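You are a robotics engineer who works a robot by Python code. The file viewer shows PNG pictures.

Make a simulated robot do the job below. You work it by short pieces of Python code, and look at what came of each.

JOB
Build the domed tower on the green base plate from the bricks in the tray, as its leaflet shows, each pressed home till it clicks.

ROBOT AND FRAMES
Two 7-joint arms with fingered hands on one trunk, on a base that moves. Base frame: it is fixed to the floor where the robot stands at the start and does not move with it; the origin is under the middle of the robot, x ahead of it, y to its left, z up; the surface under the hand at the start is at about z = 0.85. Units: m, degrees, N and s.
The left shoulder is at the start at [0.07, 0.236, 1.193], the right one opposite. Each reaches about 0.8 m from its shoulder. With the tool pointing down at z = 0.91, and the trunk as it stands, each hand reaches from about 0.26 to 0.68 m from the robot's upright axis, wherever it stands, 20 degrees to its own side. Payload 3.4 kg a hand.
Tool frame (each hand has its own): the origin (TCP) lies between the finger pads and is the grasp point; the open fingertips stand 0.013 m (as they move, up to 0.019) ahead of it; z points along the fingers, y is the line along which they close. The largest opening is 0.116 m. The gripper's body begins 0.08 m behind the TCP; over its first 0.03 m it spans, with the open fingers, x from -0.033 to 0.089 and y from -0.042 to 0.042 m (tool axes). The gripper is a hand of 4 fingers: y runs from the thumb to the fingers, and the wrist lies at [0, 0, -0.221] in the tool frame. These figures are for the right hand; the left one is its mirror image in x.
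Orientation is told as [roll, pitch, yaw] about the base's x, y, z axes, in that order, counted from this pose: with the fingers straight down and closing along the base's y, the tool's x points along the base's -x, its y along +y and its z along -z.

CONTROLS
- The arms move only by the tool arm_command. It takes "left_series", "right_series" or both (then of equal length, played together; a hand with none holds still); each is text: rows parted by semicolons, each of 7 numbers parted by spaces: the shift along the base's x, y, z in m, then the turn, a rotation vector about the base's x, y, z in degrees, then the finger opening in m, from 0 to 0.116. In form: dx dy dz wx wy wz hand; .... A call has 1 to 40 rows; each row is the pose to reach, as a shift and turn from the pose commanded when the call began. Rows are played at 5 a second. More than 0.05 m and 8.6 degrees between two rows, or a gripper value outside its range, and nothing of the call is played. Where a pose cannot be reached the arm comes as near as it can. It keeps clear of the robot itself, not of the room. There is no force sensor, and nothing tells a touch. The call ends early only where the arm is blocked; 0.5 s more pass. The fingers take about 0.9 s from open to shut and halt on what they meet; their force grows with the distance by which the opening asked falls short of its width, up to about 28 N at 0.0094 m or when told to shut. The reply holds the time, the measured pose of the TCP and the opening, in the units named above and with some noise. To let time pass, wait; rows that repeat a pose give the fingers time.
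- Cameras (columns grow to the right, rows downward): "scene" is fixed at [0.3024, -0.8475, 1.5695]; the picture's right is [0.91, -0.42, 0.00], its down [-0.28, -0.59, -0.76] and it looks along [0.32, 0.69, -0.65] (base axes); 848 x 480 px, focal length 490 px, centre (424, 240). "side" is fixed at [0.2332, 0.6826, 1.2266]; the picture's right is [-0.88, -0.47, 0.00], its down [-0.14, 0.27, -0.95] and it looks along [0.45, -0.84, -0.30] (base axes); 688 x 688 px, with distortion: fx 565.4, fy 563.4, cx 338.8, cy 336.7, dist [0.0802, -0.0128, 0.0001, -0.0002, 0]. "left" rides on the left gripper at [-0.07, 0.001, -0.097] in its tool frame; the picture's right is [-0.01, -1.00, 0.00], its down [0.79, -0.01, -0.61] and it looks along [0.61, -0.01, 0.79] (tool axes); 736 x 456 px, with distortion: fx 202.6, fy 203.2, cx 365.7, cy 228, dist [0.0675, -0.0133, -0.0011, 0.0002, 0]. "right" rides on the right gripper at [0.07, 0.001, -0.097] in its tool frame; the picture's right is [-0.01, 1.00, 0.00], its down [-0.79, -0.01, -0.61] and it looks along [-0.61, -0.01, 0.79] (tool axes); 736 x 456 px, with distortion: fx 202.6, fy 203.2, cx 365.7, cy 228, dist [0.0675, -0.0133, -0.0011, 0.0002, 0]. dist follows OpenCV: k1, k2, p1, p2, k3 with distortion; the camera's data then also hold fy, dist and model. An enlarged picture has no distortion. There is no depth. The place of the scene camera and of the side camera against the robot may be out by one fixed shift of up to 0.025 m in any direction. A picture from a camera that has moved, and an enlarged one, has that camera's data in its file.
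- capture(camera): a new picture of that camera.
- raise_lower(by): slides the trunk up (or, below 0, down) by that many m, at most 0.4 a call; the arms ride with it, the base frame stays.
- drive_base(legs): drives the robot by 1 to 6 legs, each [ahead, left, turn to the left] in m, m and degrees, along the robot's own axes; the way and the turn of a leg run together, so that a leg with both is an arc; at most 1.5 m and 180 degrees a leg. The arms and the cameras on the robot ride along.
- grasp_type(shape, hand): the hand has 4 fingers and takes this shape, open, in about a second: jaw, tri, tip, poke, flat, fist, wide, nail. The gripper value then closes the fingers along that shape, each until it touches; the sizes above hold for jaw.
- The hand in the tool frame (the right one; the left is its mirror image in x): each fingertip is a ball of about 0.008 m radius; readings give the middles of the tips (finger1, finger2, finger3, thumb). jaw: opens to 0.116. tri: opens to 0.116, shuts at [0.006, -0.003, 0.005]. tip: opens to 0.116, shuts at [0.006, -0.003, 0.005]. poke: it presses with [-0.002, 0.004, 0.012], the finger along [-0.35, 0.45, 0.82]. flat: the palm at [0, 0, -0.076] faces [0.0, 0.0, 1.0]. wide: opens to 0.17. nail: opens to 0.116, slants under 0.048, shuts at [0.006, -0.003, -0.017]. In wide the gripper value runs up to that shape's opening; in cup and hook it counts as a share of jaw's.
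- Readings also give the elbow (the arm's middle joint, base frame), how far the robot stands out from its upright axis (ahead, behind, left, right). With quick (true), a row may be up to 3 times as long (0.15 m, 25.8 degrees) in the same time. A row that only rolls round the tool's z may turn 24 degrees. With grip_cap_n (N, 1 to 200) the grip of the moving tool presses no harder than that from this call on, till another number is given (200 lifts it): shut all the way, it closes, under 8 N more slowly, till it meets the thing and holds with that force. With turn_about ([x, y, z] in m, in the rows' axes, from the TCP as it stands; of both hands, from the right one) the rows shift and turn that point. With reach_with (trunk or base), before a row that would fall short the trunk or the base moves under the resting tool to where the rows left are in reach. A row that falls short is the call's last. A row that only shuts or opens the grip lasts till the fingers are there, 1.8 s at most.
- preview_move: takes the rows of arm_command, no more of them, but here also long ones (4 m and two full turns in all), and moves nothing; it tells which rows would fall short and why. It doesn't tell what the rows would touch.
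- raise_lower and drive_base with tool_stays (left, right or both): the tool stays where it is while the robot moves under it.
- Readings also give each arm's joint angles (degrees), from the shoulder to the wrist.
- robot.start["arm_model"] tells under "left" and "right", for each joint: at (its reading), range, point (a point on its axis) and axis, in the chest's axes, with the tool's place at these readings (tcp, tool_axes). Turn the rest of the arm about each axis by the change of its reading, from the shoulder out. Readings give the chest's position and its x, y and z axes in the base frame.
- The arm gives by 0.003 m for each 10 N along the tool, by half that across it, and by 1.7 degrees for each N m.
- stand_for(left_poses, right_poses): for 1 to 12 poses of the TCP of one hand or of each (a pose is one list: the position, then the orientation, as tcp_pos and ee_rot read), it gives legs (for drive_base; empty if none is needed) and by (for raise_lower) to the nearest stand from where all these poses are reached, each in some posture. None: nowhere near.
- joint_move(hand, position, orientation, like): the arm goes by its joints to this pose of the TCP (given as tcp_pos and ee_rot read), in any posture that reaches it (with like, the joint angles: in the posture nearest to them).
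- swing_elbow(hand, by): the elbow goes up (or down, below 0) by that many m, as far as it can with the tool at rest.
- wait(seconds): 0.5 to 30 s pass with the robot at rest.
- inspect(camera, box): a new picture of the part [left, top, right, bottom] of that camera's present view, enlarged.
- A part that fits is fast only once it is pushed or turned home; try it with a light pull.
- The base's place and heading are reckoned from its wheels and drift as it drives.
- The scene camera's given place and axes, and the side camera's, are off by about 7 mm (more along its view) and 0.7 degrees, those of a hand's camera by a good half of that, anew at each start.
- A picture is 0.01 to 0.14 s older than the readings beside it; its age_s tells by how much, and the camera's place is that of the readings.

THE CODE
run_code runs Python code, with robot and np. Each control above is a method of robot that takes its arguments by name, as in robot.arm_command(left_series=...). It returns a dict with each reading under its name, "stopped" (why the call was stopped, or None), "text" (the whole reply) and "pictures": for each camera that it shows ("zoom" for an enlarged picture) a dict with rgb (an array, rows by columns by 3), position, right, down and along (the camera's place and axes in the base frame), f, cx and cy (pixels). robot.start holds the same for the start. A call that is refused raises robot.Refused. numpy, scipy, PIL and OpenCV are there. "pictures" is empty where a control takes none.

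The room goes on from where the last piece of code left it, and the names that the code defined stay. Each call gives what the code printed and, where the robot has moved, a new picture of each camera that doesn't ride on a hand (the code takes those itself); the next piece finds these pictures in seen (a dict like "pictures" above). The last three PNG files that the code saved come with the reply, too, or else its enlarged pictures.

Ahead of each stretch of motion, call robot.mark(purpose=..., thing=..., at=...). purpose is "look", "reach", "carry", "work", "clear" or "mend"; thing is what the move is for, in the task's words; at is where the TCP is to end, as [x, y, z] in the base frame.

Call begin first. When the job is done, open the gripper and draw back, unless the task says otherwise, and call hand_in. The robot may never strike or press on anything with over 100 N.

Request:
begin()

```text
The code runs in /workdir/runs/start0.
t: 0.0
left_tcp_pos: [0.4553, -0.0056, 1.1822]
left_ee_rot: [-0.1, -0.1, -0.1]
left_finger_gap: 0.116
left_shape: jaw
left_fingertips: [[-0.019, 0.0659, 0.0046], [0.0197, 0.0661, 0.0061], [0.0192, -0.0656, 0.0049], [-0.0188, -0.0661, 0.0055]]
left_joint angles: [105.3, 7.5, -70.7, 72.9, -80.9, 114.2, -20.0]
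left_elbow: [0.3321, 0.2451, 1.2751]
right_tcp_pos: [0.4087, -0.373, 1.172]
right_ee_rot: [0.1, 0.1, 0.0]
right_finger_gap: 0.116
right_shape: jaw
right_fingertips: [[0.0188, 0.0666, 0.0056], [-0.0193, 0.0658, 0.0051], [-0.0196, -0.0663, 0.0049], [0.0191, -0.0654, 0.0042]]
right_joint angles: [-11.2, 119.7, 29.1, 100.4, 121.8, -98.8, -66.6]
right_elbow: [0.1253, -0.4694, 1.3342]
trunk travel left (down, up): [-0.7, 0.24]
robot x, y, heading: [-0.0031, -0.0017, -0.1]
stands out: [0.552, 0.263, 0.315, 0.543]
chest position: [0.0027, -0.001, 1.1929]
chest axes: [[1.0, 0.0, -0.0026], [0.0, 1.0, 0.0014], [0.0026, -0.0014, 1.0]]
at 0 s; pictures: scene, side
```

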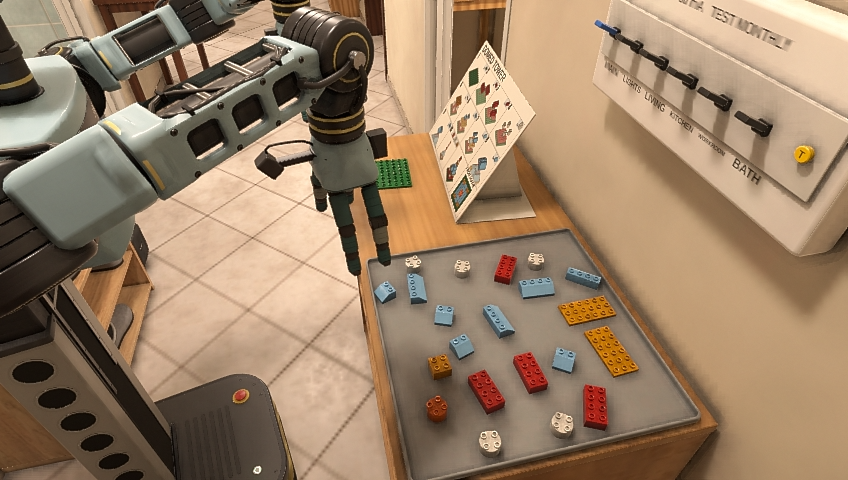

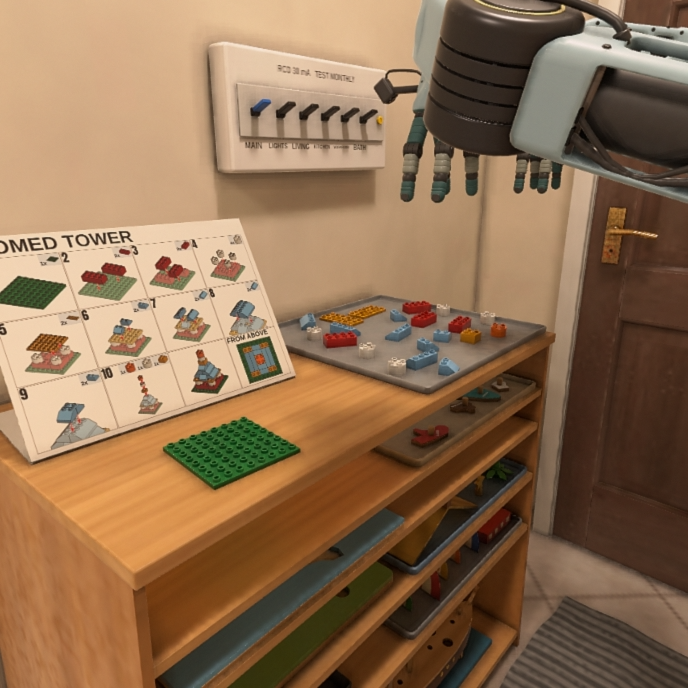

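```python
import numpy as np, cv2, json
from PIL import Image
print(robot.start.keys())
print(robot.start['text'])
print(robot.start['arm_model'])
r=robot.inspect(camera='side',box=[0,210,310,470])
print(r.keys()); z=r['pictures']['zoom']; print({k:(v if k!='rgb' else v.shape) for k,v in z.items()})
Image.fromarray(z['rgb']).save('leaf.png')
for c in ['left','right']:
    r=robot.capture(camera=c); p=r['pictures'][c]
    Image.fromarray(p['rgb']).save(c+'.png'); print({k:(v if k!='rgb' else v.shape) for k,v in p.items()})
```

```text
dict_keys(['stopped', 'text', 't', 'left_tcp_pos', 'left_ee_rot', 'left_finger_gap', 'left_shape', 'left_fingertips', 'left_joint angles', 'left_elbow', 'right_tcp_pos', 'right_ee_rot', 'right_finger_gap', 'right_shape', 'right_fingertips', 'right_joint angles', 'right_elbow', 'trunk travel left (down, up)', 'robot x, y, heading', 'stands out', 'chest position', 'chest axes', 'pictures', 'arm_model'])
t: 0.0
left_tcp_pos: [0.4553, -0.0056, 1.1822]
left_ee_rot: [-0.1, -0.1, -0.1]
left_finger_gap: 0.116
left_shape: jaw
left_fingertips: [[-0.019, 0.0659, 0.0046], [0.0197, 0.0661, 0.0061], [0.0192, -0.0656, 0.0049], [-0.0188, -0.0661, 0.0055]]
left_joint angles: [105.3, 7.5, -70.7, 72.9, -80.9, 114.2, -20.0]
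left_elbow: [0.3321, 0.2451, 1.2751]
right_tcp_pos: [0.4087, -0.373, 1.172]
right_ee_rot: [0.1, 0.1, 0.0]
right_finger_gap: 0.116
right_shape: jaw
right_fingertips: [[0.0188, 0.0666, 0.0056], [-0.0193, 0.0658, 0.0051], [-0.0196, -0.0663, 0.0049], [0.0191, -0.0654, 0.0042]]
right_joint angles: [-11.2, 119.7, 29.1, 100.4, 121.8, -98.8, -66.6]
right_elbow: [0.1253, -0.4694, 1.3342]
trunk travel left (down, up): [-0.7, 0.24]
robot x, y, heading: [-0.0031, -0.0017, -0.1]
stands out: [0.552, 0.263, 0.315, 0.543]
chest position: [0.0027, -0.001, 1.1929]
chest axes: [[1.0, 0.0, -0.0026], [0.0, 1.0, 0.0014], [0.0026, -0.0014, 1.0]]
{'left': {'at': [105.28, 7.45, -70.71, 72.91, -80.86, 114.23, -20.0], 'range': [[-66.0, 170.0], [-23.0, 147.0], [-147.0, 147.0], [2.0, 144.0], [-164.0, 164.0], [-115.0, 115.0], [-172.0, 172.0]], 'point': [[0.0669, 0.1709, 0.0], [0.0669, 0.2378, -0.0001], [0.1454, 0.2484, 0.0216], [0.3292, 0.2465, 0.0821], [0.3852, 0.1748, 0.1266], [0.4491, -0.0018, 0.2121], [0.4494, -0.002, 0.1571]], 'axis': [[0.0, -1.0, 0.0014], [-0.266, 0.0013, 0.964], [-0.9558, -0.13, -0.2636], [0.2924, -0.3289, -0.898], [-0.3096, 0.8559, -0.4143], [0.9398, 0.3418, 0.0039], [-0.0051, 0.0026, 1.0]], 'slides': [False, False, False, False, False, False, False], 'tcp': [0.4502, -0.0024, -0.0093], 'tool_axes': [[-1.0, 0.0002, -0.0051], [0.0003, 1.0, -0.0026], [0.0051, -0.0026, -1.0]]}, 'right': {'at': [-11.17, 119.66, 29.08, 100.35, 121.81, -98.78, -66.62], 'range': [[-66.0, 170.0], [-23.0, 147.0], [-147.0, 147.0], [2.0, 144.0], [-164.0, 164.0], [-115.0, 115.0], [-172.0, 172.0]], 'point': [[0.0669, -0.1675, 0.0005], [0.0669, -0.2344, 0.0006], [0.0747, -0.3057, 0.0405], [0.1197, -0.465, 0.1408], [0.2152, -0.4501, 0.171], [0.4023, -0.369, 0.2031], [0.4025, -0.3691, 0.1481]], 'axis': [[0.0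, -1.0, 0.0014], [-0.9815, 0.0003, 0.1912], [0.0946, -0.8683, 0.4869], [-0.3319, 0.4336, 0.8378], [0.9063, 0.393, 0.1557], [0.3974, -0.9177, 0.0032], [0.0042, -0.0017, -1.0]], 'slides': [False, False, False, False, False, False, False], 'tcp': [0.4032, -0.3694, -0.0183], 'tool_axes': [[-1.0, -0.0006, -0.0042], [-0.0005, 1.0, -0.0017], [0.0042, -0.0017, -1.0]]}}
dict_keys(['stopped', 'text', '2.28 times; it has an f, cx and cy of its own', 'pictures'])
{'position': array([0.2332, 0.6826, 1.2266]), 'right': array([-0.8809, -0.4734,  0.    ]), 'down': array([-0.1438,  0.2676, -0.9527]), 'along': array([ 0.451 , -0.8392, -0.3038]), 'f': 1290.2, 'cx': 753.2, 'cy': 336.4, 'age_s': 0.073, 'rgb': (688, 688, 3)}
{'position': array([ 0.5265, -0.0058,  1.2794]), 'right': array([ 8.1e-03, -1.0e+00, -5.0e-04]), 'down': array([-0.7953, -0.0067,  0.6062]), 'along': array([-0.6062, -0.0046, -0.7953]), 'f': 202.6, 'cx': 365.7, 'cy': 228.0, 'fy': 203.2, 'dist': array([ 0.0675, -0.0133, -0.0011,  0.0002,  0.    ]), 'model': 'radial', 'age_s': 0.075, 'rgb': (456, 736, 3)}
{'position': array([ 0.3389, -0.3715,  1.2702]), 'right': array([0.0082, 1.    , 0.0013]), 'down': array([ 0.7954, -0.0073,  0.606 ]), 'along': array([ 0.606 , -0.0039, -0.7955]), 'f': 202.6, 'cx': 365.7, 'cy': 228.0, 'fy': 203.2, 'dist': array([ 0.0675, -0.0133, -0.0011,  0.0002,  0.    ]), 'model': 'radial', 'age_s': 0.068, 'rgb': (456, 736, 3)}
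at 0 s; pictures: leaf.png, left.png, right.png
```

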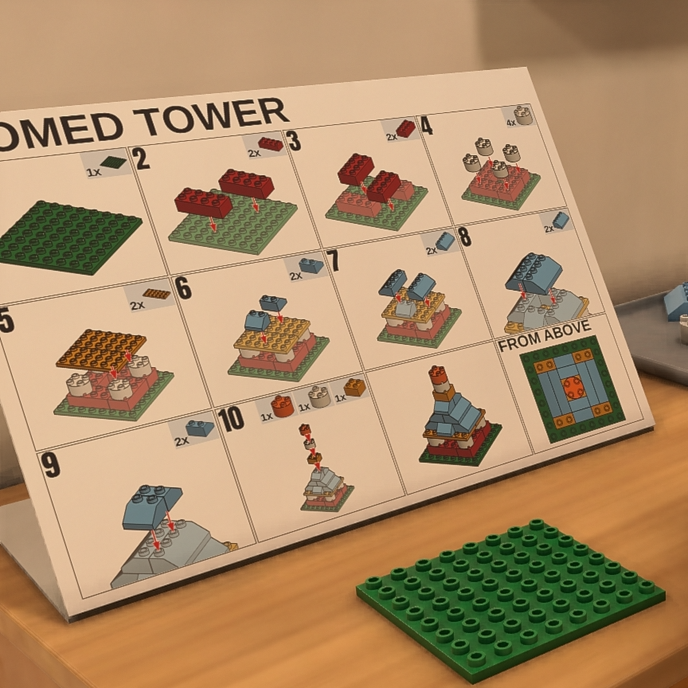

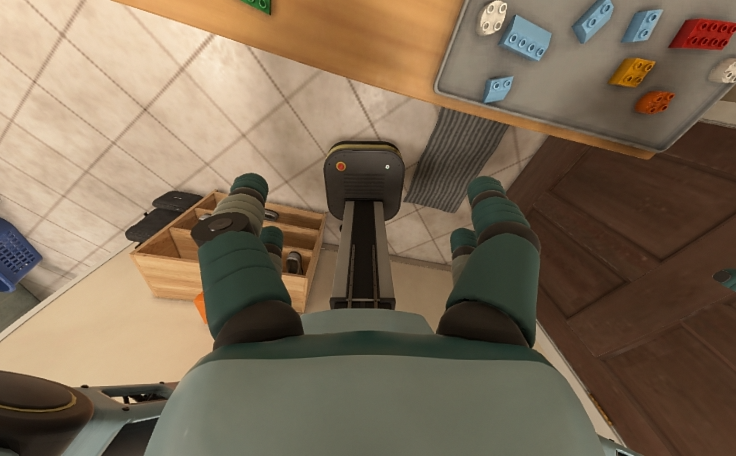

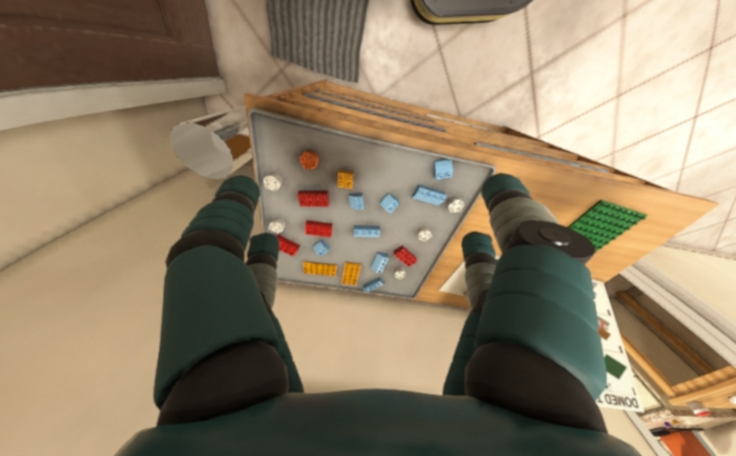

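```python
def zoom(cam,box,name=None):
    r=robot.inspect(camera=cam,box=[int(b) for b in box]); z=r['pictures']['zoom']
    if name: Image.fromarray(z['rgb']).save(name)
    return z
Z={}
Z[0]=zoom('side',[55,230,170,345],'a.png')
Z[1]=zoom('side',[140,220,255,335],'b.png')
Z[2]=zoom('side',[0,300,115,415],'c.png')
```

```text
at 0 s; pictures: a.png, b.png, c.png
```

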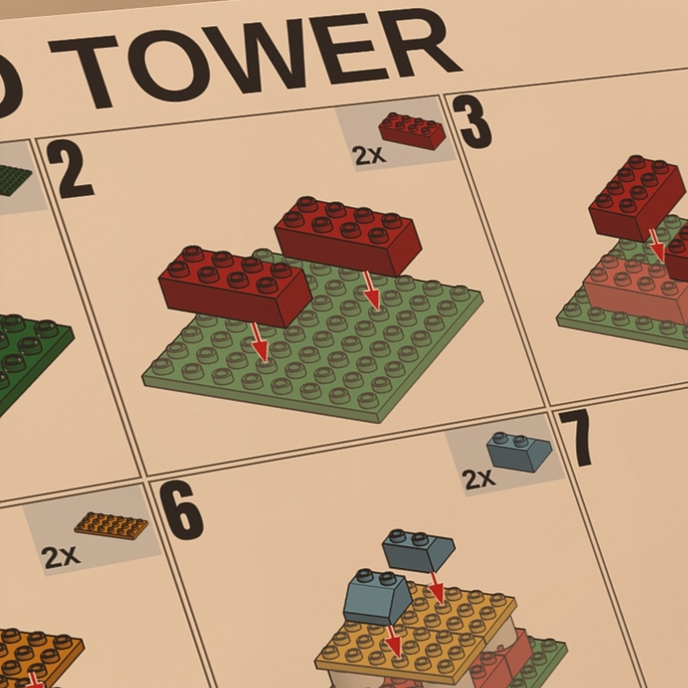

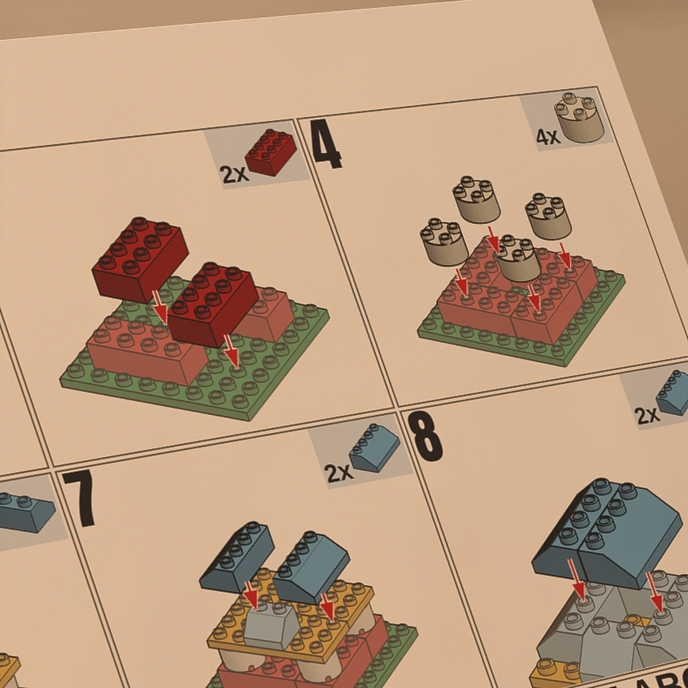

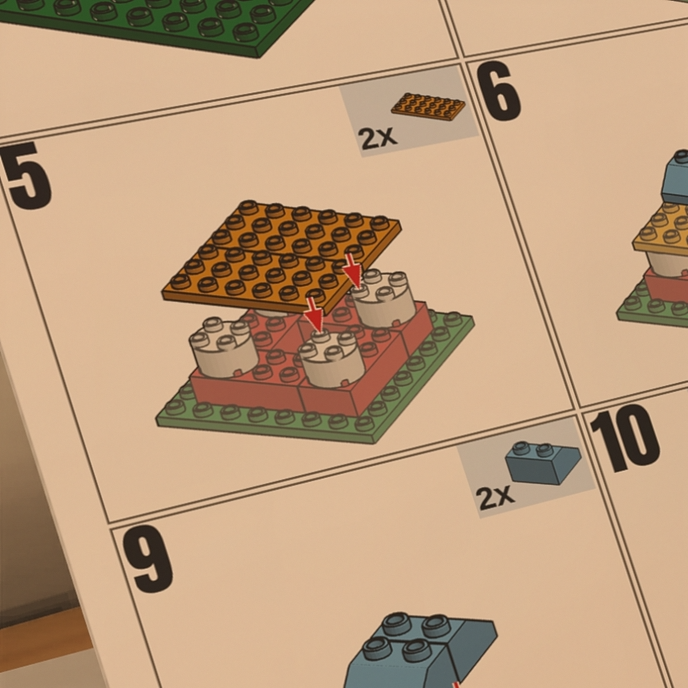

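```python
Z[3]=zoom('side',[85,290,200,405],'a.png')
Z[4]=zoom('side',[175,280,290,395],'b.png')
Z[5]=zoom('side',[40,345,180,460],'c.png')
```

```text
at 0 s; pictures: a.png, b.png, c.png
```

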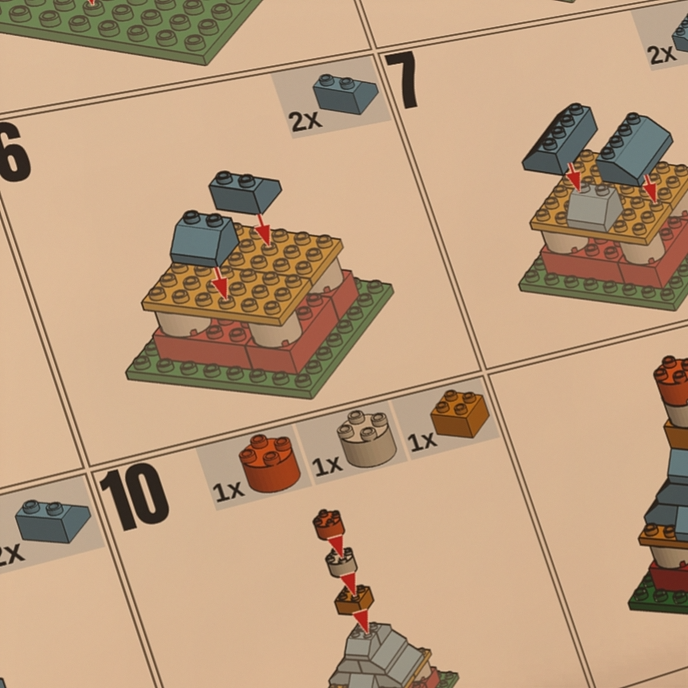

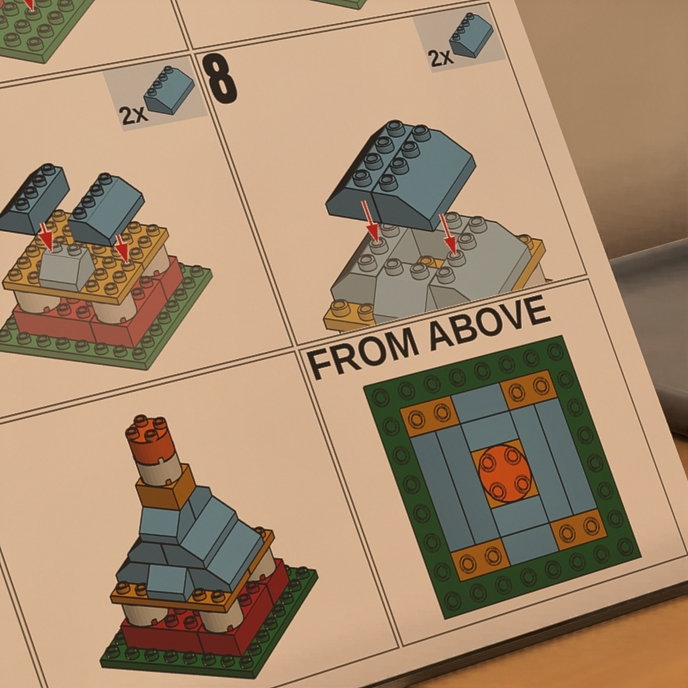

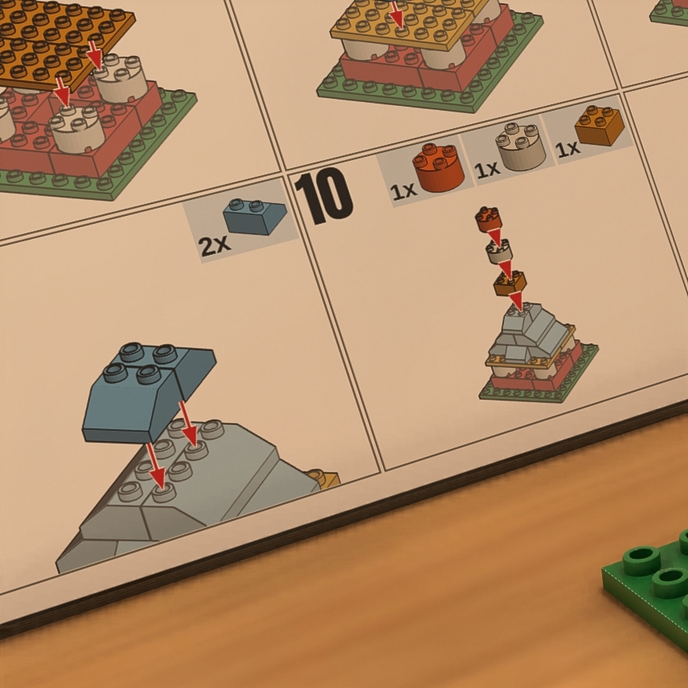

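```python
import time
from scipy.spatial.transform import Rotation as Rot
from scipy.optimize import least_squares
def camR(p): return np.array([p['right'],p['down'],p['along']],float)
def ray(p,uv):
    uv=np.atleast_2d(np.array(uv,float))
    K=np.array([[p['f'],0,p['cx']],[0,p.get('fy',p['f']),p['cy']],[0,0,1]])
    d=p.get('dist',None)
    n=cv2.undistortPoints(uv.reshape(-1,1,2),K,None if d is None else np.array(d)).reshape(-1,2)
    v=np.c_[n,np.ones(len(n))]@camR(p)
    return v/np.linalg.norm(v,axis=1)[:,None]
def onz(p,uv,z):
    v=ray(p,uv); o=np.array(p['position']); t=(z-o[2])/v[:,2]
    return o+v*t[:,None]
def proj(p,X):
    X=np.atleast_2d(X); c=(X-np.array(p['position']))@camR(p).T
    x=c[:,0]/c[:,2]; y=c[:,1]/c[:,2]
    d=p.get('dist',None)
    if d is not None:
        r2=x*x+y*y; k=1+d[0]*r2+d[1]*r2*r2+d[4]*r2**3
        x,y=x*k+2*d[2]*x*y+d[3]*(r2+2*x*x), y*k+d[2]*(r2+2*y*y)+2*d[3]*x*y
    return np.c_[p['f']*x+p['cx'],p.get('fy',p['f'])*y+p['cy']]
S0=robot.start['pictures']
zt=zoom('scene',[355,220,715,480],'a.png')
zp=zoom('side',[155,380,310,520],'b.png')
zs=zoom('side',[275,240,555,450],'c.png')
for z in (zt,zp,zs): print({k:(v if k!='rgb' else v.shape) for k,v in z.items()})
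print(onz(S0['side'],[[135,574],[554,335],[164,447],[245,418],[300,450],[215,488]],0.85))
print(onz(S0['scene'],[[368,262],[570,230],[700,420],[412,187],[410,159]],0.85))
```

```text
{'position': array([ 0.3024, -0.8475,  1.5695]), 'right': array([ 0.9057, -0.424 ,  0.    ]), 'down': array([-0.2757, -0.589 , -0.7597]), 'along': array([ 0.3221,  0.688 , -0.6503]), 'f': 904.8, 'cx': 219.1, 'cy': 36.9, 'age_s': 0.085, 'rgb': (480, 848, 3)}
{'position': array([0.2332, 0.6826, 1.2266]), 'right': array([-0.8809, -0.4734,  0.    ]), 'down': array([-0.1438,  0.2676, -0.9527]), 'along': array([ 0.451 , -0.8392, -0.3038]), 'f': 2531.3, 'cx': 815.7, 'cy': -160.8, 'age_s': 0.073, 'rgb': (688, 688, 3)}
{'position': array([0.2332, 0.6826, 1.2266]), 'right': array([-0.8809, -0.4734,  0.    ]), 'down': array([-0.1438,  0.2676, -0.9527]), 'along': array([ 0.451 , -0.8392, -0.3038]), 'f': 1401.3, 'cx': 157.8, 'cy': 323.4, 'age_s': 0.073, 'rgb': (688, 688, 3)}
[[ 0.61308179  0.37847764  0.85      ]
 [ 0.38306478 -0.59163146  0.85      ]
 [ 0.76731687  0.18712747  0.85      ]
 [ 0.72528945  0.06523086  0.85      ]
 [ 0.6004523   0.10918728  0.85      ]
 [ 0.64126496  0.23295594  0.85      ]]
[[ 0.51921308 -0.10108114  0.85      ]
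 [ 0.97966034 -0.19724126  0.85      ]
 [ 0.86827201 -0.66718221  0.85      ]
 [ 0.7199816   0.1175953   0.85      ]
 [ 0.77104998  0.24593235  0.85      ]]
at 0 s; pictures: a.png, b.png, c.png
```

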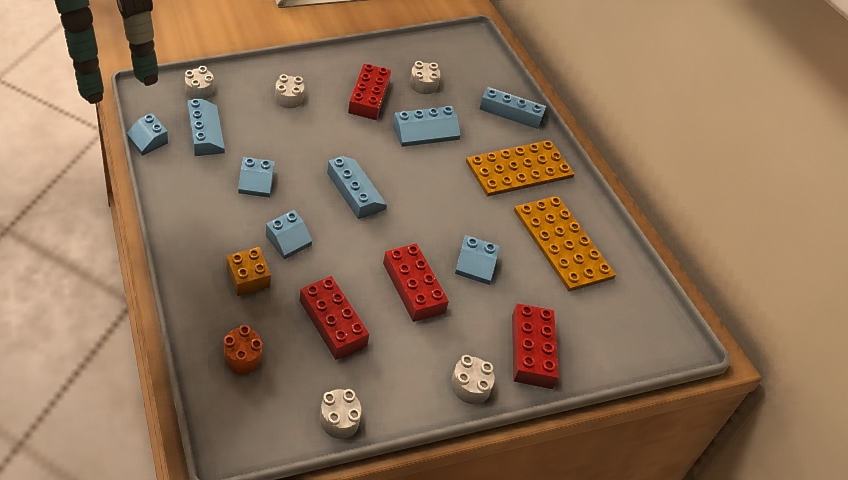

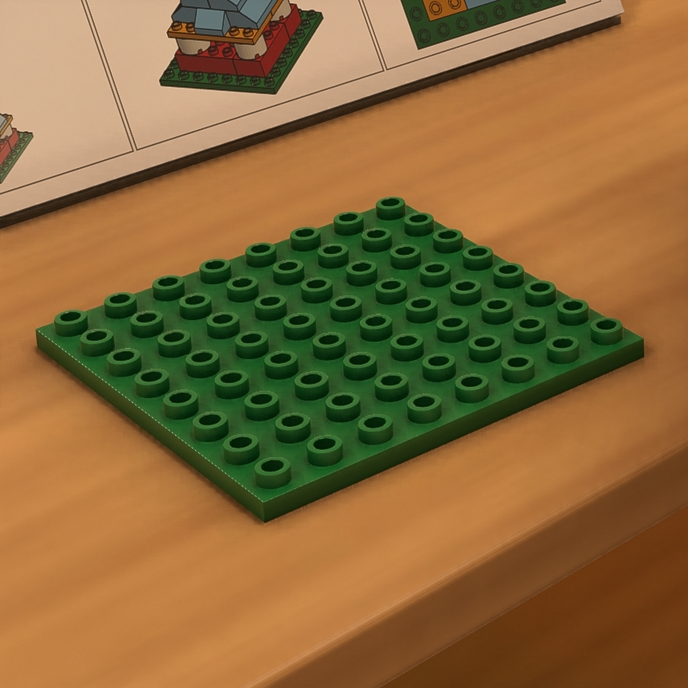

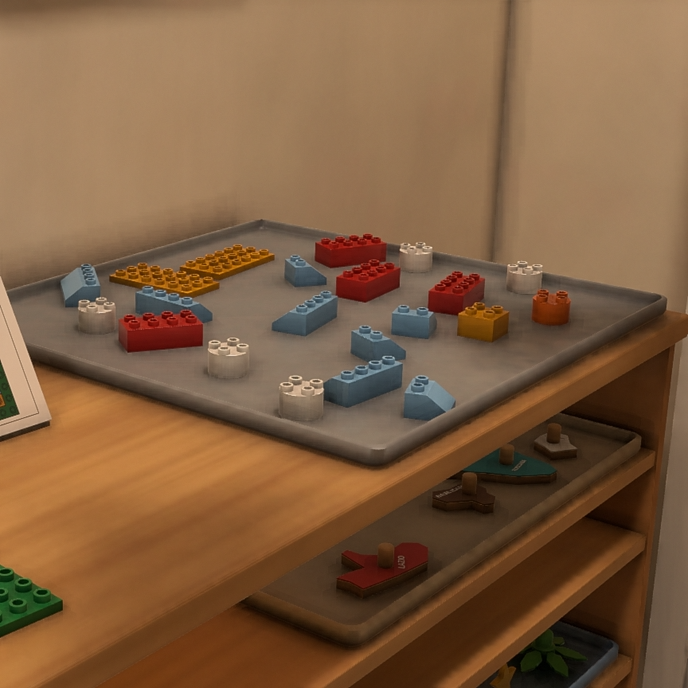

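```python
zr1=zoom('right',[250,130,480,300],'a.png')
zr2=zoom('right',[545,180,665,260],'b.png')
zl1=zoom('left',[450,0,736,150],'c.png')
for z in (zr1,zr2,zl1): print({k:(v if k!='rgb' else v.shape) for k,v in z.items()})
```

```text
{'position': array([ 0.3389, -0.3715,  1.2702]), 'right': array([0.0082, 1.    , 0.0013]), 'down': array([ 0.7954, -0.0073,  0.606 ]), 'along': array([ 0.606 , -0.0039, -0.7955]), 'f': 549.6, 'cx': 369.8, 'cy': 260.9, 'age_s': 0.068, 'rgb': (454, 736, 3)}
{'position': array([ 0.3389, -0.3715,  1.2702]), 'right': array([0.0082, 1.    , 0.0013]), 'down': array([ 0.7954, -0.0073,  0.606 ]), 'along': array([ 0.606 , -0.0039, -0.7955]), 'f': 1205.0, 'cx': -966.2, 'cy': 271.5, 'age_s': 0.068, 'rgb': (454, 736, 3)}
{'position': array([ 0.5265, -0.0058,  1.2794]), 'right': array([ 8.1e-03, -1.0e+00, -5.0e-04]), 'down': array([-0.7953, -0.0067,  0.6062]), 'along': array([-0.6062, -0.0046, -0.7953]), 'f': 548.8, 'cx': -214.2, 'cy': 592.4, 'age_s': 0.075, 'rgb': (454, 736, 3)}
at 0 s; pictures: a.png, b.png, c.png
```

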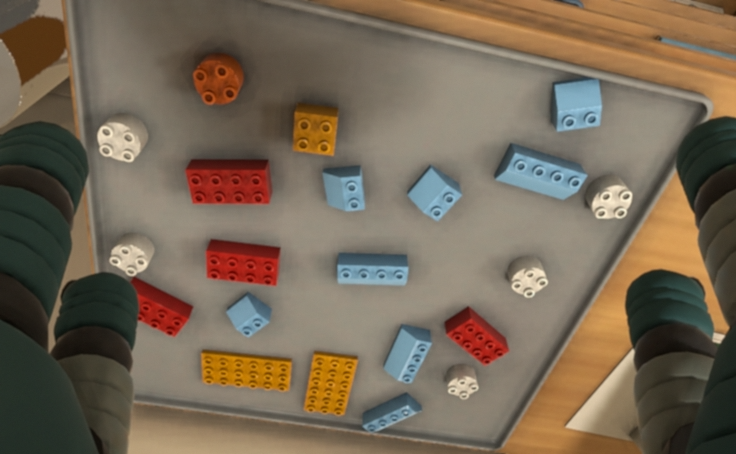

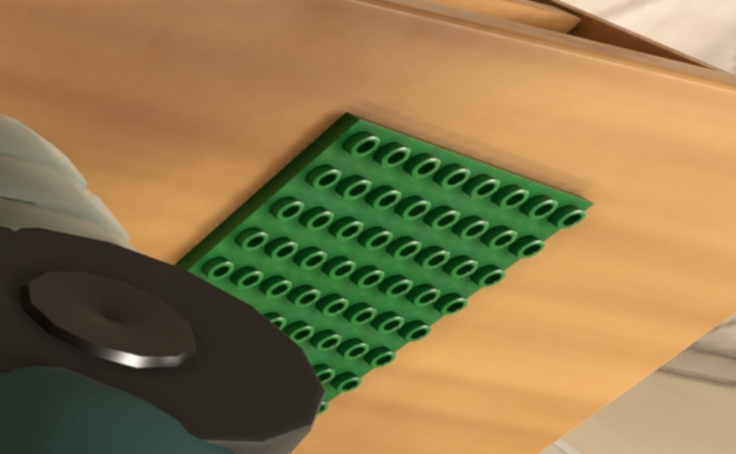

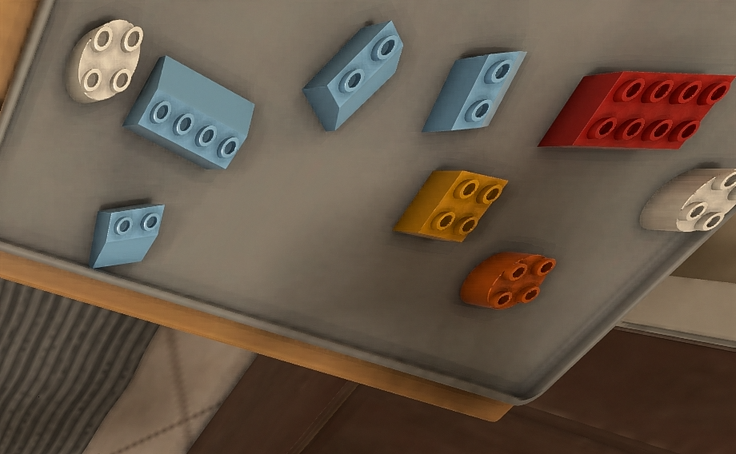

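```python
def tri(obs):
    A=np.zeros((3,3)); b=np.zeros(3); L=[]
    for p,uv in obs:
        v=ray(p,uv)[0]; o=np.array(p['position']); M=np.eye(3)-np.outer(v,v); A+=M; b+=M@o; L.append((M,o))
    X=np.linalg.solve(A,b)
    return X,[round(1000*np.linalg.norm(M@(X-o)),1) for M,o in L]
np.set_printoptions(precision=4,suppress=True,linewidth=160)
print('yel',tri([(zr1,(314.2,135.5)),(zl1,(467.5,207))]), tri([(zt,(249.2,262.8)),(zs,(483,307))]))
print('org',tri([(zr1,(215,81.5)),(zl1,(525,282))]), tri([(zt,(242.8,341.5)),(zs,(551,292))]))
print('wh',tri([(zr1,(611,203)),(zl1,(112,59))]), tri([(zt,(199,75)),(zs,(301,381))]))
print(onz(zl1,[(467,188),(490,193),(445,221),(468,226)],0.875))
P=onz(zp,[(71,316),(390,202),(606,325),(272,466)],0.86); print(P, np.linalg.norm(P-np.roll(P,1,0),axis=1)/7)
P=onz(zr2,[(366,145),(573,217),(221,268)],0.86); print(P, np.linalg.norm(P-np.roll(P,1,0),axis=1))
```

```text
yel (array([ 0.5152, -0.4142,  0.8788]), [np.float64(1.3), np.float64(1.3)]) (array([ 0.5264, -0.4225,  0.8888]), [np.float64(5.4), np.float64(5.4)])
org (array([ 0.4752, -0.4837,  0.8758]), [np.float64(0.3), np.float64(0.3)]) (array([ 0.4867, -0.4898,  0.8896]), [np.float64(5.4), np.float64(5.4)])
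wh (array([ 0.5756, -0.1752,  0.8834]), [np.float64(0.1), np.float64(0.1)]) (array([ 0.5868, -0.181 ,  0.8906]), [np.float64(4.2), np.float64(4.2)])
[[ 0.5232 -0.4096  0.875 ]
 [ 0.5209 -0.4252  0.875 ]
 [ 0.507  -0.4086  0.875 ]
 [ 0.5046 -0.4245  0.875 ]]
[[0.7514 0.1899 0.86  ]
 [0.7148 0.0822 0.86  ]
 [0.6071 0.1186 0.86  ]
 [0.6439 0.2266 0.86  ]] [0.0162 0.0162 0.0162 0.0163]
[[0.5931 0.1558 0.86  ]
 [0.6289 0.2647 0.86  ]
 [0.6542 0.1342 0.86  ]] [0.0647 0.1147 0.1329]
at 0 s; pictures: none, as the robot has not moved
```

```python
from scipy import ndimage as ndi
PIT=0.016
DIM=dict(ro=0.0047,ri=0.0030,hs=0.0045,hb=0.0192,hp=0.0048,hbase=0.0048,lip=0.004,gap=0.0001)
KIND={'b24':(4,2),'b22':(2,2),'r22':(2,2),'p36':(6,3),'s22':(2,2),'s24':(4,2),'base':(8,8)}
def height(k): return DIM['hp'] if k=='p36' else DIM['hbase'] if k=='base' else DIM['hb']
def studs(k):
    nx,ny=KIND[k]
    S=[((i-(nx-1)/2)*PIT,(j-(ny-1)/2)*PIT) for i in range(nx) for j in range(ny)]
    if k[0]=='s': S=[s for s in S if s[1]>0]
    return np.array(S)
def mkT(x,y,z,yaw):
    T=np.eye(4); T[:3,:3]=Rot.from_euler('z',yaw,degrees=True).as_matrix(); T[:3,3]=[x,y,z]; return T
def dT(v):
    T=np.eye(4); T[:3,:3]=Rot.from_rotvec(v[3:6]).as_matrix(); T[:3,3]=v[:3]; return T
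def app(T,X): return np.atleast_2d(X)@T[:3,:3].T+T[:3,3]
inv=np.linalg.inv
def yawof(T): return np.degrees(np.arctan2(T[1,0],T[0,0]))
def show(T):
    e=Rot.from_matrix(T[:3,:3]).as_euler('xyz',degrees=True); return '[%.4f %.4f %.4f | %.2f %.2f %.2f]'%(*T[:3,3],*e)
def body(k):
    nx,ny=KIND[k]; a=nx*PIT/2-DIM['gap']; b=ny*PIT/2-DIM['gap']; h=height(k)
    if k[0]=='s': prof=[(-b,0),(b,0),(b,h),(0,h),(-b,DIM['lip'])]
    else: prof=[(-b,0),(b,0),(b,h),(-b,h)]
    return a,prof
def edges(k,camo=None,step=0.002,ns=16):
    P=[];D=[];G=[]
    def seg(A,B,g):
        A=np.array(A,float);B=np.array(B,float);L=np.linalg.norm(B-A); n=max(2,int(L/step))
        for t in (np.arange(n)+.5)/n: P.append(A+t*(B-A)); D.append((B-A)/L); G.append(g)
    def circ(c,r,n,g):
        for t in (np.arange(n)+.5)/n*2*np.pi:
            P.append(np.array(c)+r*np.array([np.cos(t),np.sin(t),0])); D.append([-np.sin(t),np.cos(t),0]); G.append(g)
    h=height(k)
    if k=='r22':
        R=PIT-DIM['gap']; circ((0,0,h),R,48,0); circ((0,0,0),R,48,3)
        if camo is not None:
            d=np.hypot(camo[0],camo[1])
            if d>R*1.2:
                a0=np.arctan2(camo[1],camo[0]); da=np.arccos(R/d)
                for s in (-1,1):
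                    q=R*np.array([np.cos(a0+s*da),np.sin(a0+s*da)]); seg((*q,0.001),(*q,h),0)
    else:
        a,prof=body(k)
        for i,(y,z) in enumerate(prof):
            y2,z2=prof[(i+1)%len(prof)]
            seg((-a,y,z),(a,y,z),3 if z==0 else 0)
            for s in (-a,a): seg((s,y,z),(s,y2,z2),3 if (z==0 and z2==0) else 0)
    for s in studs(k):
        circ((*s,h+DIM['hs']),DIM['ro'],ns,1); circ((*s,h+DIM['hs']),DIM['ri'],ns,2)
    return np.array(P),np.array(D,float),np.array(G)
def hit_cyl(o,d,c,r,z0,z1):
    # o (3), d (N,3): segment o+t d ; returns entry,exit t
    ox=o[0]-c[0]; oy=o[1]-c[1]
    A=d[:,0]**2+d[:,1]**2+1e-15; B=ox*d[:,0]+oy*d[:,1]; C=ox*ox+oy*oy-r*r
    disc=B*B-A*C; ok=disc>0; s=np.sqrt(np.maximum(disc,0))
    t0=(-B-s)/A; t1=(-B+s)/A
    dz=np.where(abs(d[:,2])<1e-12,1e-12,d[:,2]); ta=(z0-o[2])/dz; tb=(z1-o[2])/dz
    t0=np.maximum(t0,np.minimum(ta,tb)); t1=np.minimum(t1,np.maximum(ta,tb))
    return ok&(t0<t1)&(t0<1)&(t1>0)
def occl(k,T,cam,X,m=0.00015):
    Ti=inv(T); o=app(Ti,cam)[0]; d=app(Ti,X)-o; h=height(k)
    # quick reject
    nx,ny=KIND[k]; Rb=np.hypot(nx,ny)*PIT/2+0.002
    near=hit_cyl(o,d,(0,0),Rb,-0.001,h+DIM['hs']+0.001)
    out=np.zeros(len(X),bool)
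    if not near.any(): return out
    d=d[near]
    if k=='r22': hit=hit_cyl(o,d,(0,0),PIT-DIM['gap']-m,m,h-m)
    else:
        a,prof=body(k); pl=[(np.array([1.,0,0]),a),(np.array([-1.,0,0]),a)]
        for i,(y,z) in enumerate(prof):
            y2,z2=prof[(i+1)%len(prof)]; n=np.array([0,z2-z,-(y2-y)]); n=n/np.linalg.norm(n); pl.append((n,n[1]*y+n[2]*z))
        t0=np.zeros(len(d)); t1=np.ones(len(d))
        for n,c in pl:
            den=d@n; den=np.where(abs(den)<1e-12,1e-12,den); t=(c-m-o@n)/den
            t0=np.where(den<0,np.maximum(t0,t),t0); t1=np.where(den>0,np.minimum(t1,t),t1)
        hit=t0<t1
    for s in studs(k): hit|=hit_cyl(o,d,s,DIM['ro']-m,h-m,h+DIM['hs']-m)
    out[near]=hit; return out
def camT(p):
    T=np.eye(4); R=camR(p).T; U,_,V=np.linalg.svd(R); T[:3,:3]=U@V; T[:3,3]=p['position']; return T
def pj(p,C,X):
    c=(np.atleast_2d(X)-C[:3,3])@C[:3,:3]
    x=c[:,0]/c[:,2]; y=c[:,1]/c[:,2]; d=p.get('dist',None)
    if d is not None:
        r2=x*x+y*y; k=1+d[0]*r2+d[1]*r2*r2+d[4]*r2**3
        x,y=x*k+2*d[2]*x*y+d[3]*(r2+2*x*x), y*k+d[2]*(r2+2*y*y)+2*d[3]*x*y
    return np.c_[p['f']*x+p['cx'],p.get('fy',p['f'])*y+p['cy']]
def simg(p,s):
    key='_s%.1f'%s
    if key not in p: p[key]=cv2.GaussianBlur(np.sqrt(p['rgb'].astype(np.float32)+8)*16,(0,0),s)
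    return p[key]
def visible(p,C,k,T,others=(),**kw):
    P,D,G=edges(k,app(inv(T),C[:3,3])[0],**kw); X=app(T,P)
    uv=pj(p,C,X); H,W=p['rgb'].shape[:2]
    ok=(uv[:,0]>4)&(uv[:,0]<W-5)&(uv[:,1]>4)&(uv[:,1]<H-5)&((X-C[:3,3])@C[:3,2]>0.01)
    P,D,G,X=P[ok],D[ok],G[ok],X[ok]
    if len(P)==0: return P,D,G
    hid=occl(k,T,C[:3,3],X)
    for k2,T2 in others: hid|=occl(k2,T2,C[:3,3],X,m=-0.0002)
    if p.get('mask') is not None:
        uv=pj(p,C,X).round().astype(int); hid|=p['mask'][uv[:,1],uv[:,0]]
    return P[~hid],D[~hid],G[~hid]
def match(p,C,k,T,R,others=(),sig=0.8,thr=2.0,**kw):
    P,D,G=visible(p,C,k,T,others,**kw)
    if len(P)==0: return None
    X=app(T,P); uv=pj(p,C,X); t=pj(p,C,app(T,P+D*1e-4))-uv; t/=np.linalg.norm(t,axis=1)[:,None]+1e-12
    n=np.c_[-t[:,1],t[:,0]]
    s=np.arange(-R-1,R+1.01,0.5)
    I=simg(p,sig); pr=0
    for w in (-1,0,1):
        q=uv[:,None,:]+s[None,:,None]*n[:,None,:]+w*t[:,None,:]
        pr=pr+cv2.remap(I,q[...,0].astype(np.float32),q[...,1].astype(np.float32),cv2.INTER_CUBIC,borderMode=cv2.BORDER_REPLICATE)/3
    g=np.linalg.norm(pr[:,2:]-pr[:,:-2],axis=2); s=s[1:-1]
    pk=(g[:,1:-1]>=g[:,:-2])&(g[:,1:-1]>g[:,2:])
    sc=np.where(pk,g[:,1:-1]*np.exp(-0.5*(s[1:-1]/(R*0.7))**2),0); i=sc.argmax(1)+1; a=np.arange(len(P))
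    g0,g1,g2=g[a,i-1],g[a,i],g[a,i+1]; off=s[i]+0.5*np.clip(0.5*(g0-g2)/(g0-2*g1+g2-1e-9),-.5,.5)
    ok=(sc.max(1)>0)&(g1>thr)
    return dict(P=P[ok],q=(uv+off[:,None]*n)[ok],n=n[ok],w=np.minimum(1,g1[ok]/12)**.5,G=G[ok],tot=len(P))
def resid(p,C,T,m): return ((pj(p,C,app(T,m['P']))-m['q'])*m['n']).sum(1)*m['w']
def overlay(p,C,objs,name=None,scale=1,col=(255,0,255)):
    im=cv2.resize(p['rgb'],None,fx=scale,fy=scale,interpolation=cv2.INTER_CUBIC) if scale!=1 else p['rgb'].copy()
    for i,(k,T) in enumerate(objs):
        P,D,G=visible(p,C,k,T,objs[:i]+objs[i+1:])
        if len(P)==0: continue
        for u in (pj(p,C,app(T,P))+.5)*scale-.5: cv2.circle(im,(int(round(u[0]*16)),int(round(u[1]*16))),12,col,-1,cv2.LINE_AA,4)
    if name: Image.fromarray(im).save(name)
    return im
def fitpose(views,k,T,dof=(0,1,2,5),Rs=(6,4,3,2,2),others=(),prior=None,**kw):
    # views: list of (pic,C); increments about the object's origin, in world axes
    dof=list(dof)
    def mk(T,v):
        u=np.zeros(6); u[dof]=v; N=T.copy(); N[:3,3]+=u[:3]; N[:3,:3]=Rot.from_rotvec(u[3:]).as_matrix()@T[:3,:3]; return N
    T0=T.copy()
    for R in Rs:
        M=[(p,C,match(p,C,k,T,R,others,sig=max(0.8,R/5),**kw)) for p,C in views]; M=[x for x in M if x[2] is not None and len(x[2]['P'])>3]
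        if not M: return T,None
        def f(v):
            N=mk(T,v); r=[resid(p,C,N,m) for p,C,m in M]
            if prior is not None:
                e=np.r_[N[:3,3]-T0[:3,3],Rot.from_matrix(N[:3,:3]@T0[:3,:3].T).as_rotvec()]; r.append((e/np.array(prior))[dof]*0.5)
            return np.concatenate(r)
        s=least_squares(f,np.zeros(len(dof)),loss='cauchy',f_scale=max(0.4,R/5),x_scale=np.array([1e-3]*3+[1e-2]*3)[dof])
        T=mk(T,s.x)
    info=[(len(m['P']),m['tot'],round(float(np.median(abs(resid(p,C,T,m)/m['w']))),2)) for p,C,m in M]
    return T,info
P=onz(zp,[(71,316),(390,202),(606,325),(272,466)],0.868); c=P.mean(0)
Tb=mkT(c[0],c[1],0.868-0.0093,-18.7)
Tb,info=fitpose([(zp,camT(zp))],'base',Tb,dof=range(6),Rs=(8,6,4,3,2,2)); print(show(Tb),info)
overlay(zp,camT(zp),[('base',Tb)],'a.png',scale=1.5)
```

```text
[0.6724 0.1627 0.8565 | -0.03 0.14 -18.79] [(2278, 2363, 0.4)]
at 0 s; pictures: a.png
```

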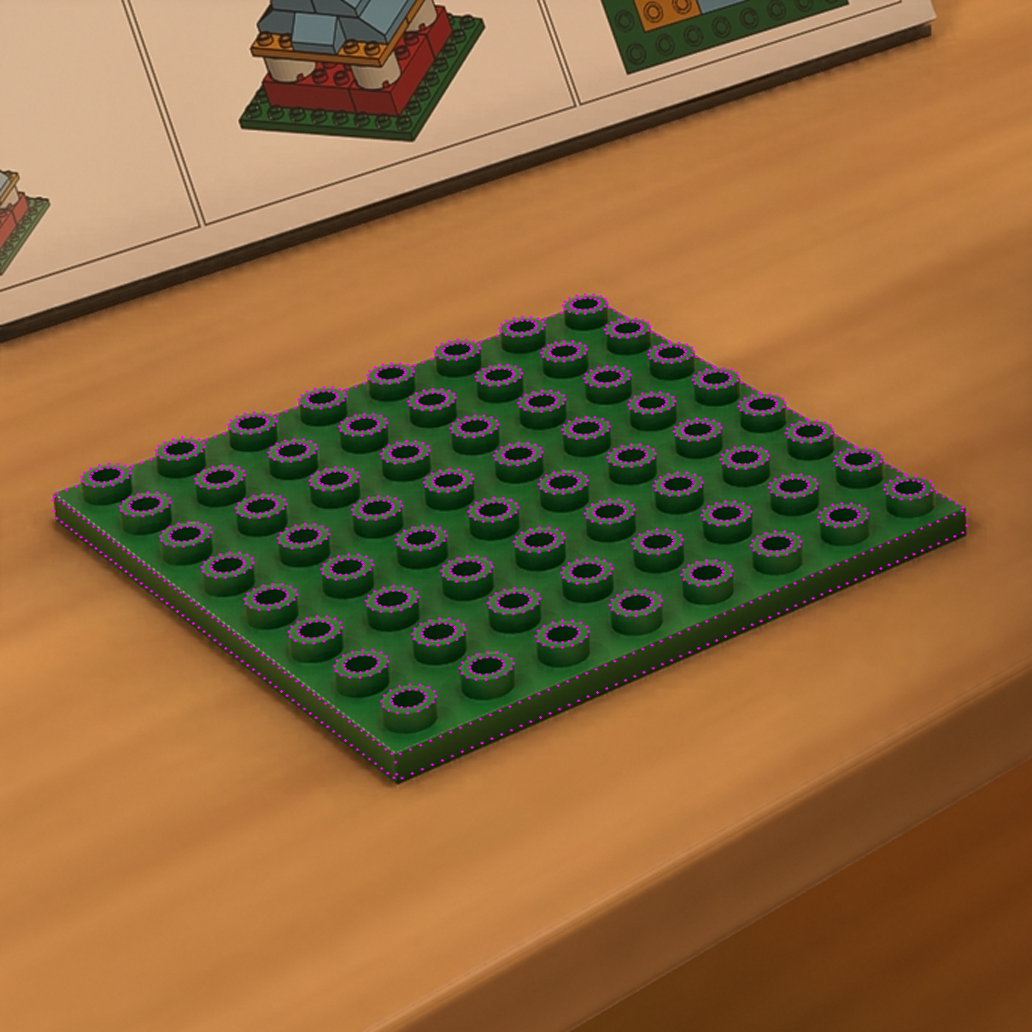

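```python
DIM['hbase']=0.006
# name: kind, two studs in zt, their model coords (in pitches)
init={
'w1':('r22',(193,73),(206,80),(-.5,.5),(.5,-.5)),
'w2':('r22',(285,79),(297,89),(-.5,.5),(.5,-.5)),
'w3':('r22',(420,65),(431,74),(-.5,.5),(.5,-.5)),
'w4':('r22',(333,399),(348,416),(-.5,.5),(.5,-.5)),
'w5':('r22',(468,359),(481,383),(-.5,.5),(.5,-.5)),
'or':('r22',(230,340),(256,342),(-.5,.5),(.5,-.5)),
'ye':('b22',(238,257),(260,268),(-.5,.5),(.5,-.5)),
'r1':('b24',(368,67),(370,101),(-1.5,-.5),(1.5,.5)),
'r2':('b24',(309,289),(355,328),(-1.5,-.5),(1.5,.5)),
'r3':('b24',(393,253),(437,295),(-1.5,-.5),(1.5,.5)),
'r4':('b24',(527,311),(548,362),(-1.5,-.5),(1.5,.5)),
'p1':('p36',(477,158),(563,169),(-2.5,1),(2.5,-1)),
'p2':('p36',(526,208),(604,269),(-2.5,-1),(2.5,1)),
'L1':('s24',(201,135),(196,103),(-1.5,.5),(1.5,.5)),
'L2':('s24',(361,196),(338,162),(-1.5,.5),(1.5,.5)),
'L3':('s24',(403,114),(448,110),(-1.5,.5),(1.5,.5)),
'L4':('s24',(538,107),(492,93),(-1.5,.5),(1.5,.5)),
's1':('s22',(148,118),(157,127),(-.5,.5),(.5,.5)),
's2':('s22',(249,161),(266,162),(-.5,.5),(.5,.5)),
's3':('s22',(277,223),(292,216),(-.5,.5),(.5,.5)),
's4':('s22',(472,241),(490,245),(-.5,.5),(.5,.5)),
}
ZT=0.857
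OB={}
for n,(k,u1,u2,m1,m2) in init.items():
    P=onz(zt,[u1,u2],ZT+height(k)+DIM['hs']); d=P[1]-P[0]; dm=(np.array(m2)-m1)*PIT
    yaw=np.degrees(np.arctan2(d[1],d[0])-np.arctan2(dm[1],dm[0]))
    T=mkT(0,0,ZT,yaw); c=P.mean(0)-T[:3,:3]@np.r_[(np.array(m1)+m2)*PIT/2,0]; T[:2,3]=c[:2]
    T,info=fitpose([(zt,camT(zt))],k,T,dof=(0,1,5),Rs=(4,3,2,2))
    OB[n]=[k,T]; print(n,show(T),round(np.linalg.norm(d)/np.linalg.norm(dm),3),info)
overlay(zt,camT(zt),[tuple(v) for v in OB.values()],'a.png',scale=2);
```

```text
w1 [0.5951 -0.1682 0.8570 | 0.00 0.00 -7.57] 0.821 [(211, 211, 0.55)]
w2 [0.6810 -0.2225 0.8570 | 0.00 0.00 -37.13] 0.891 [(210, 210, 0.41)]
w3 [0.8308 -0.2679 0.8570 | 0.00 0.00 -33.43] 0.788 [(204, 210, 0.36)]
w4 [0.5409 -0.5667 0.8570 | 0.00 0.00 -17.14] 0.772 [(212, 212, 0.2)]
w5 [0.6549 -0.5883 0.8570 | 0.00 0.00 -47.41] 0.97 [(210, 212, 0.22)]
or [0.4946 -0.4834 0.8570 | 0.00 0.00 11.75] 0.968 [(207, 211, 0.29)]
ye [0.5343 -0.4142 0.8570 | 0.00 0.00 -7.63] 1.015 [(245, 245, 0.25)]
r1 [0.7627 -0.2597 0.8570 | 0.00 0.00 -135.58] 1.079 [(416, 416, 0.49)]
r2 [0.5809 -0.4882 0.8570 | 0.00 0.00 -90.31] 1.045 [(419, 421, 0.24)]
r3 [0.6662 -0.4884 0.8570 | 0.00 0.00 -98.62] 1.083 [(420, 421, 0.27)]
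r4 [0.7223 -0.5846 0.8570 | 0.00 0.00 -127.74] 0.949 [(421, 421, 0.25)]
p1 [0.8465 -0.4152 0.8570 | 0.00 0.00 -10.40] 0.997 [(791, 791, 0.46)]
p2 [0.8238 -0.5073 0.8570 | 0.00 0.00 -98.64] 1.029 [(791, 792, 0.44)]
L1 [0.5753 -0.2311 0.8570 | 0.00 0.00 72.10] 0.99 [(300, 320, 0.56)]
L2 [0.6788 -0.3688 0.8570 | 0.00 0.00 87.98] 0.985 [(318, 321, 0.38)]
L3 [0.7895 -0.3307 0.8570 | 0.00 0.00 -15.92] 1.03 [(304, 304, 0.38)]
L4 [0.8958 -0.3434 0.8570 | 0.00 0.00 126.77] 1.029 [(270, 270, 0.31)]
s1 [0.5138 -0.2144 0.8570 | 0.00 0.00 -82.23] 1.04 [(183, 184, 0.33)]
s2 [0.5918 -0.3167 0.8570 | 0.00 0.00 -34.26] 1.072 [(184, 184, 0.38)]
s3 [0.5882 -0.3932 0.8570 | 0.00 0.00 6.54] 1.052 [(186, 186, 0.25)]
s4 [0.7323 -0.4927 0.8570 | 0.00 0.00 -47.27] 1.018 [(185, 186, 0.28)]
at 0 s; pictures: a.png
```

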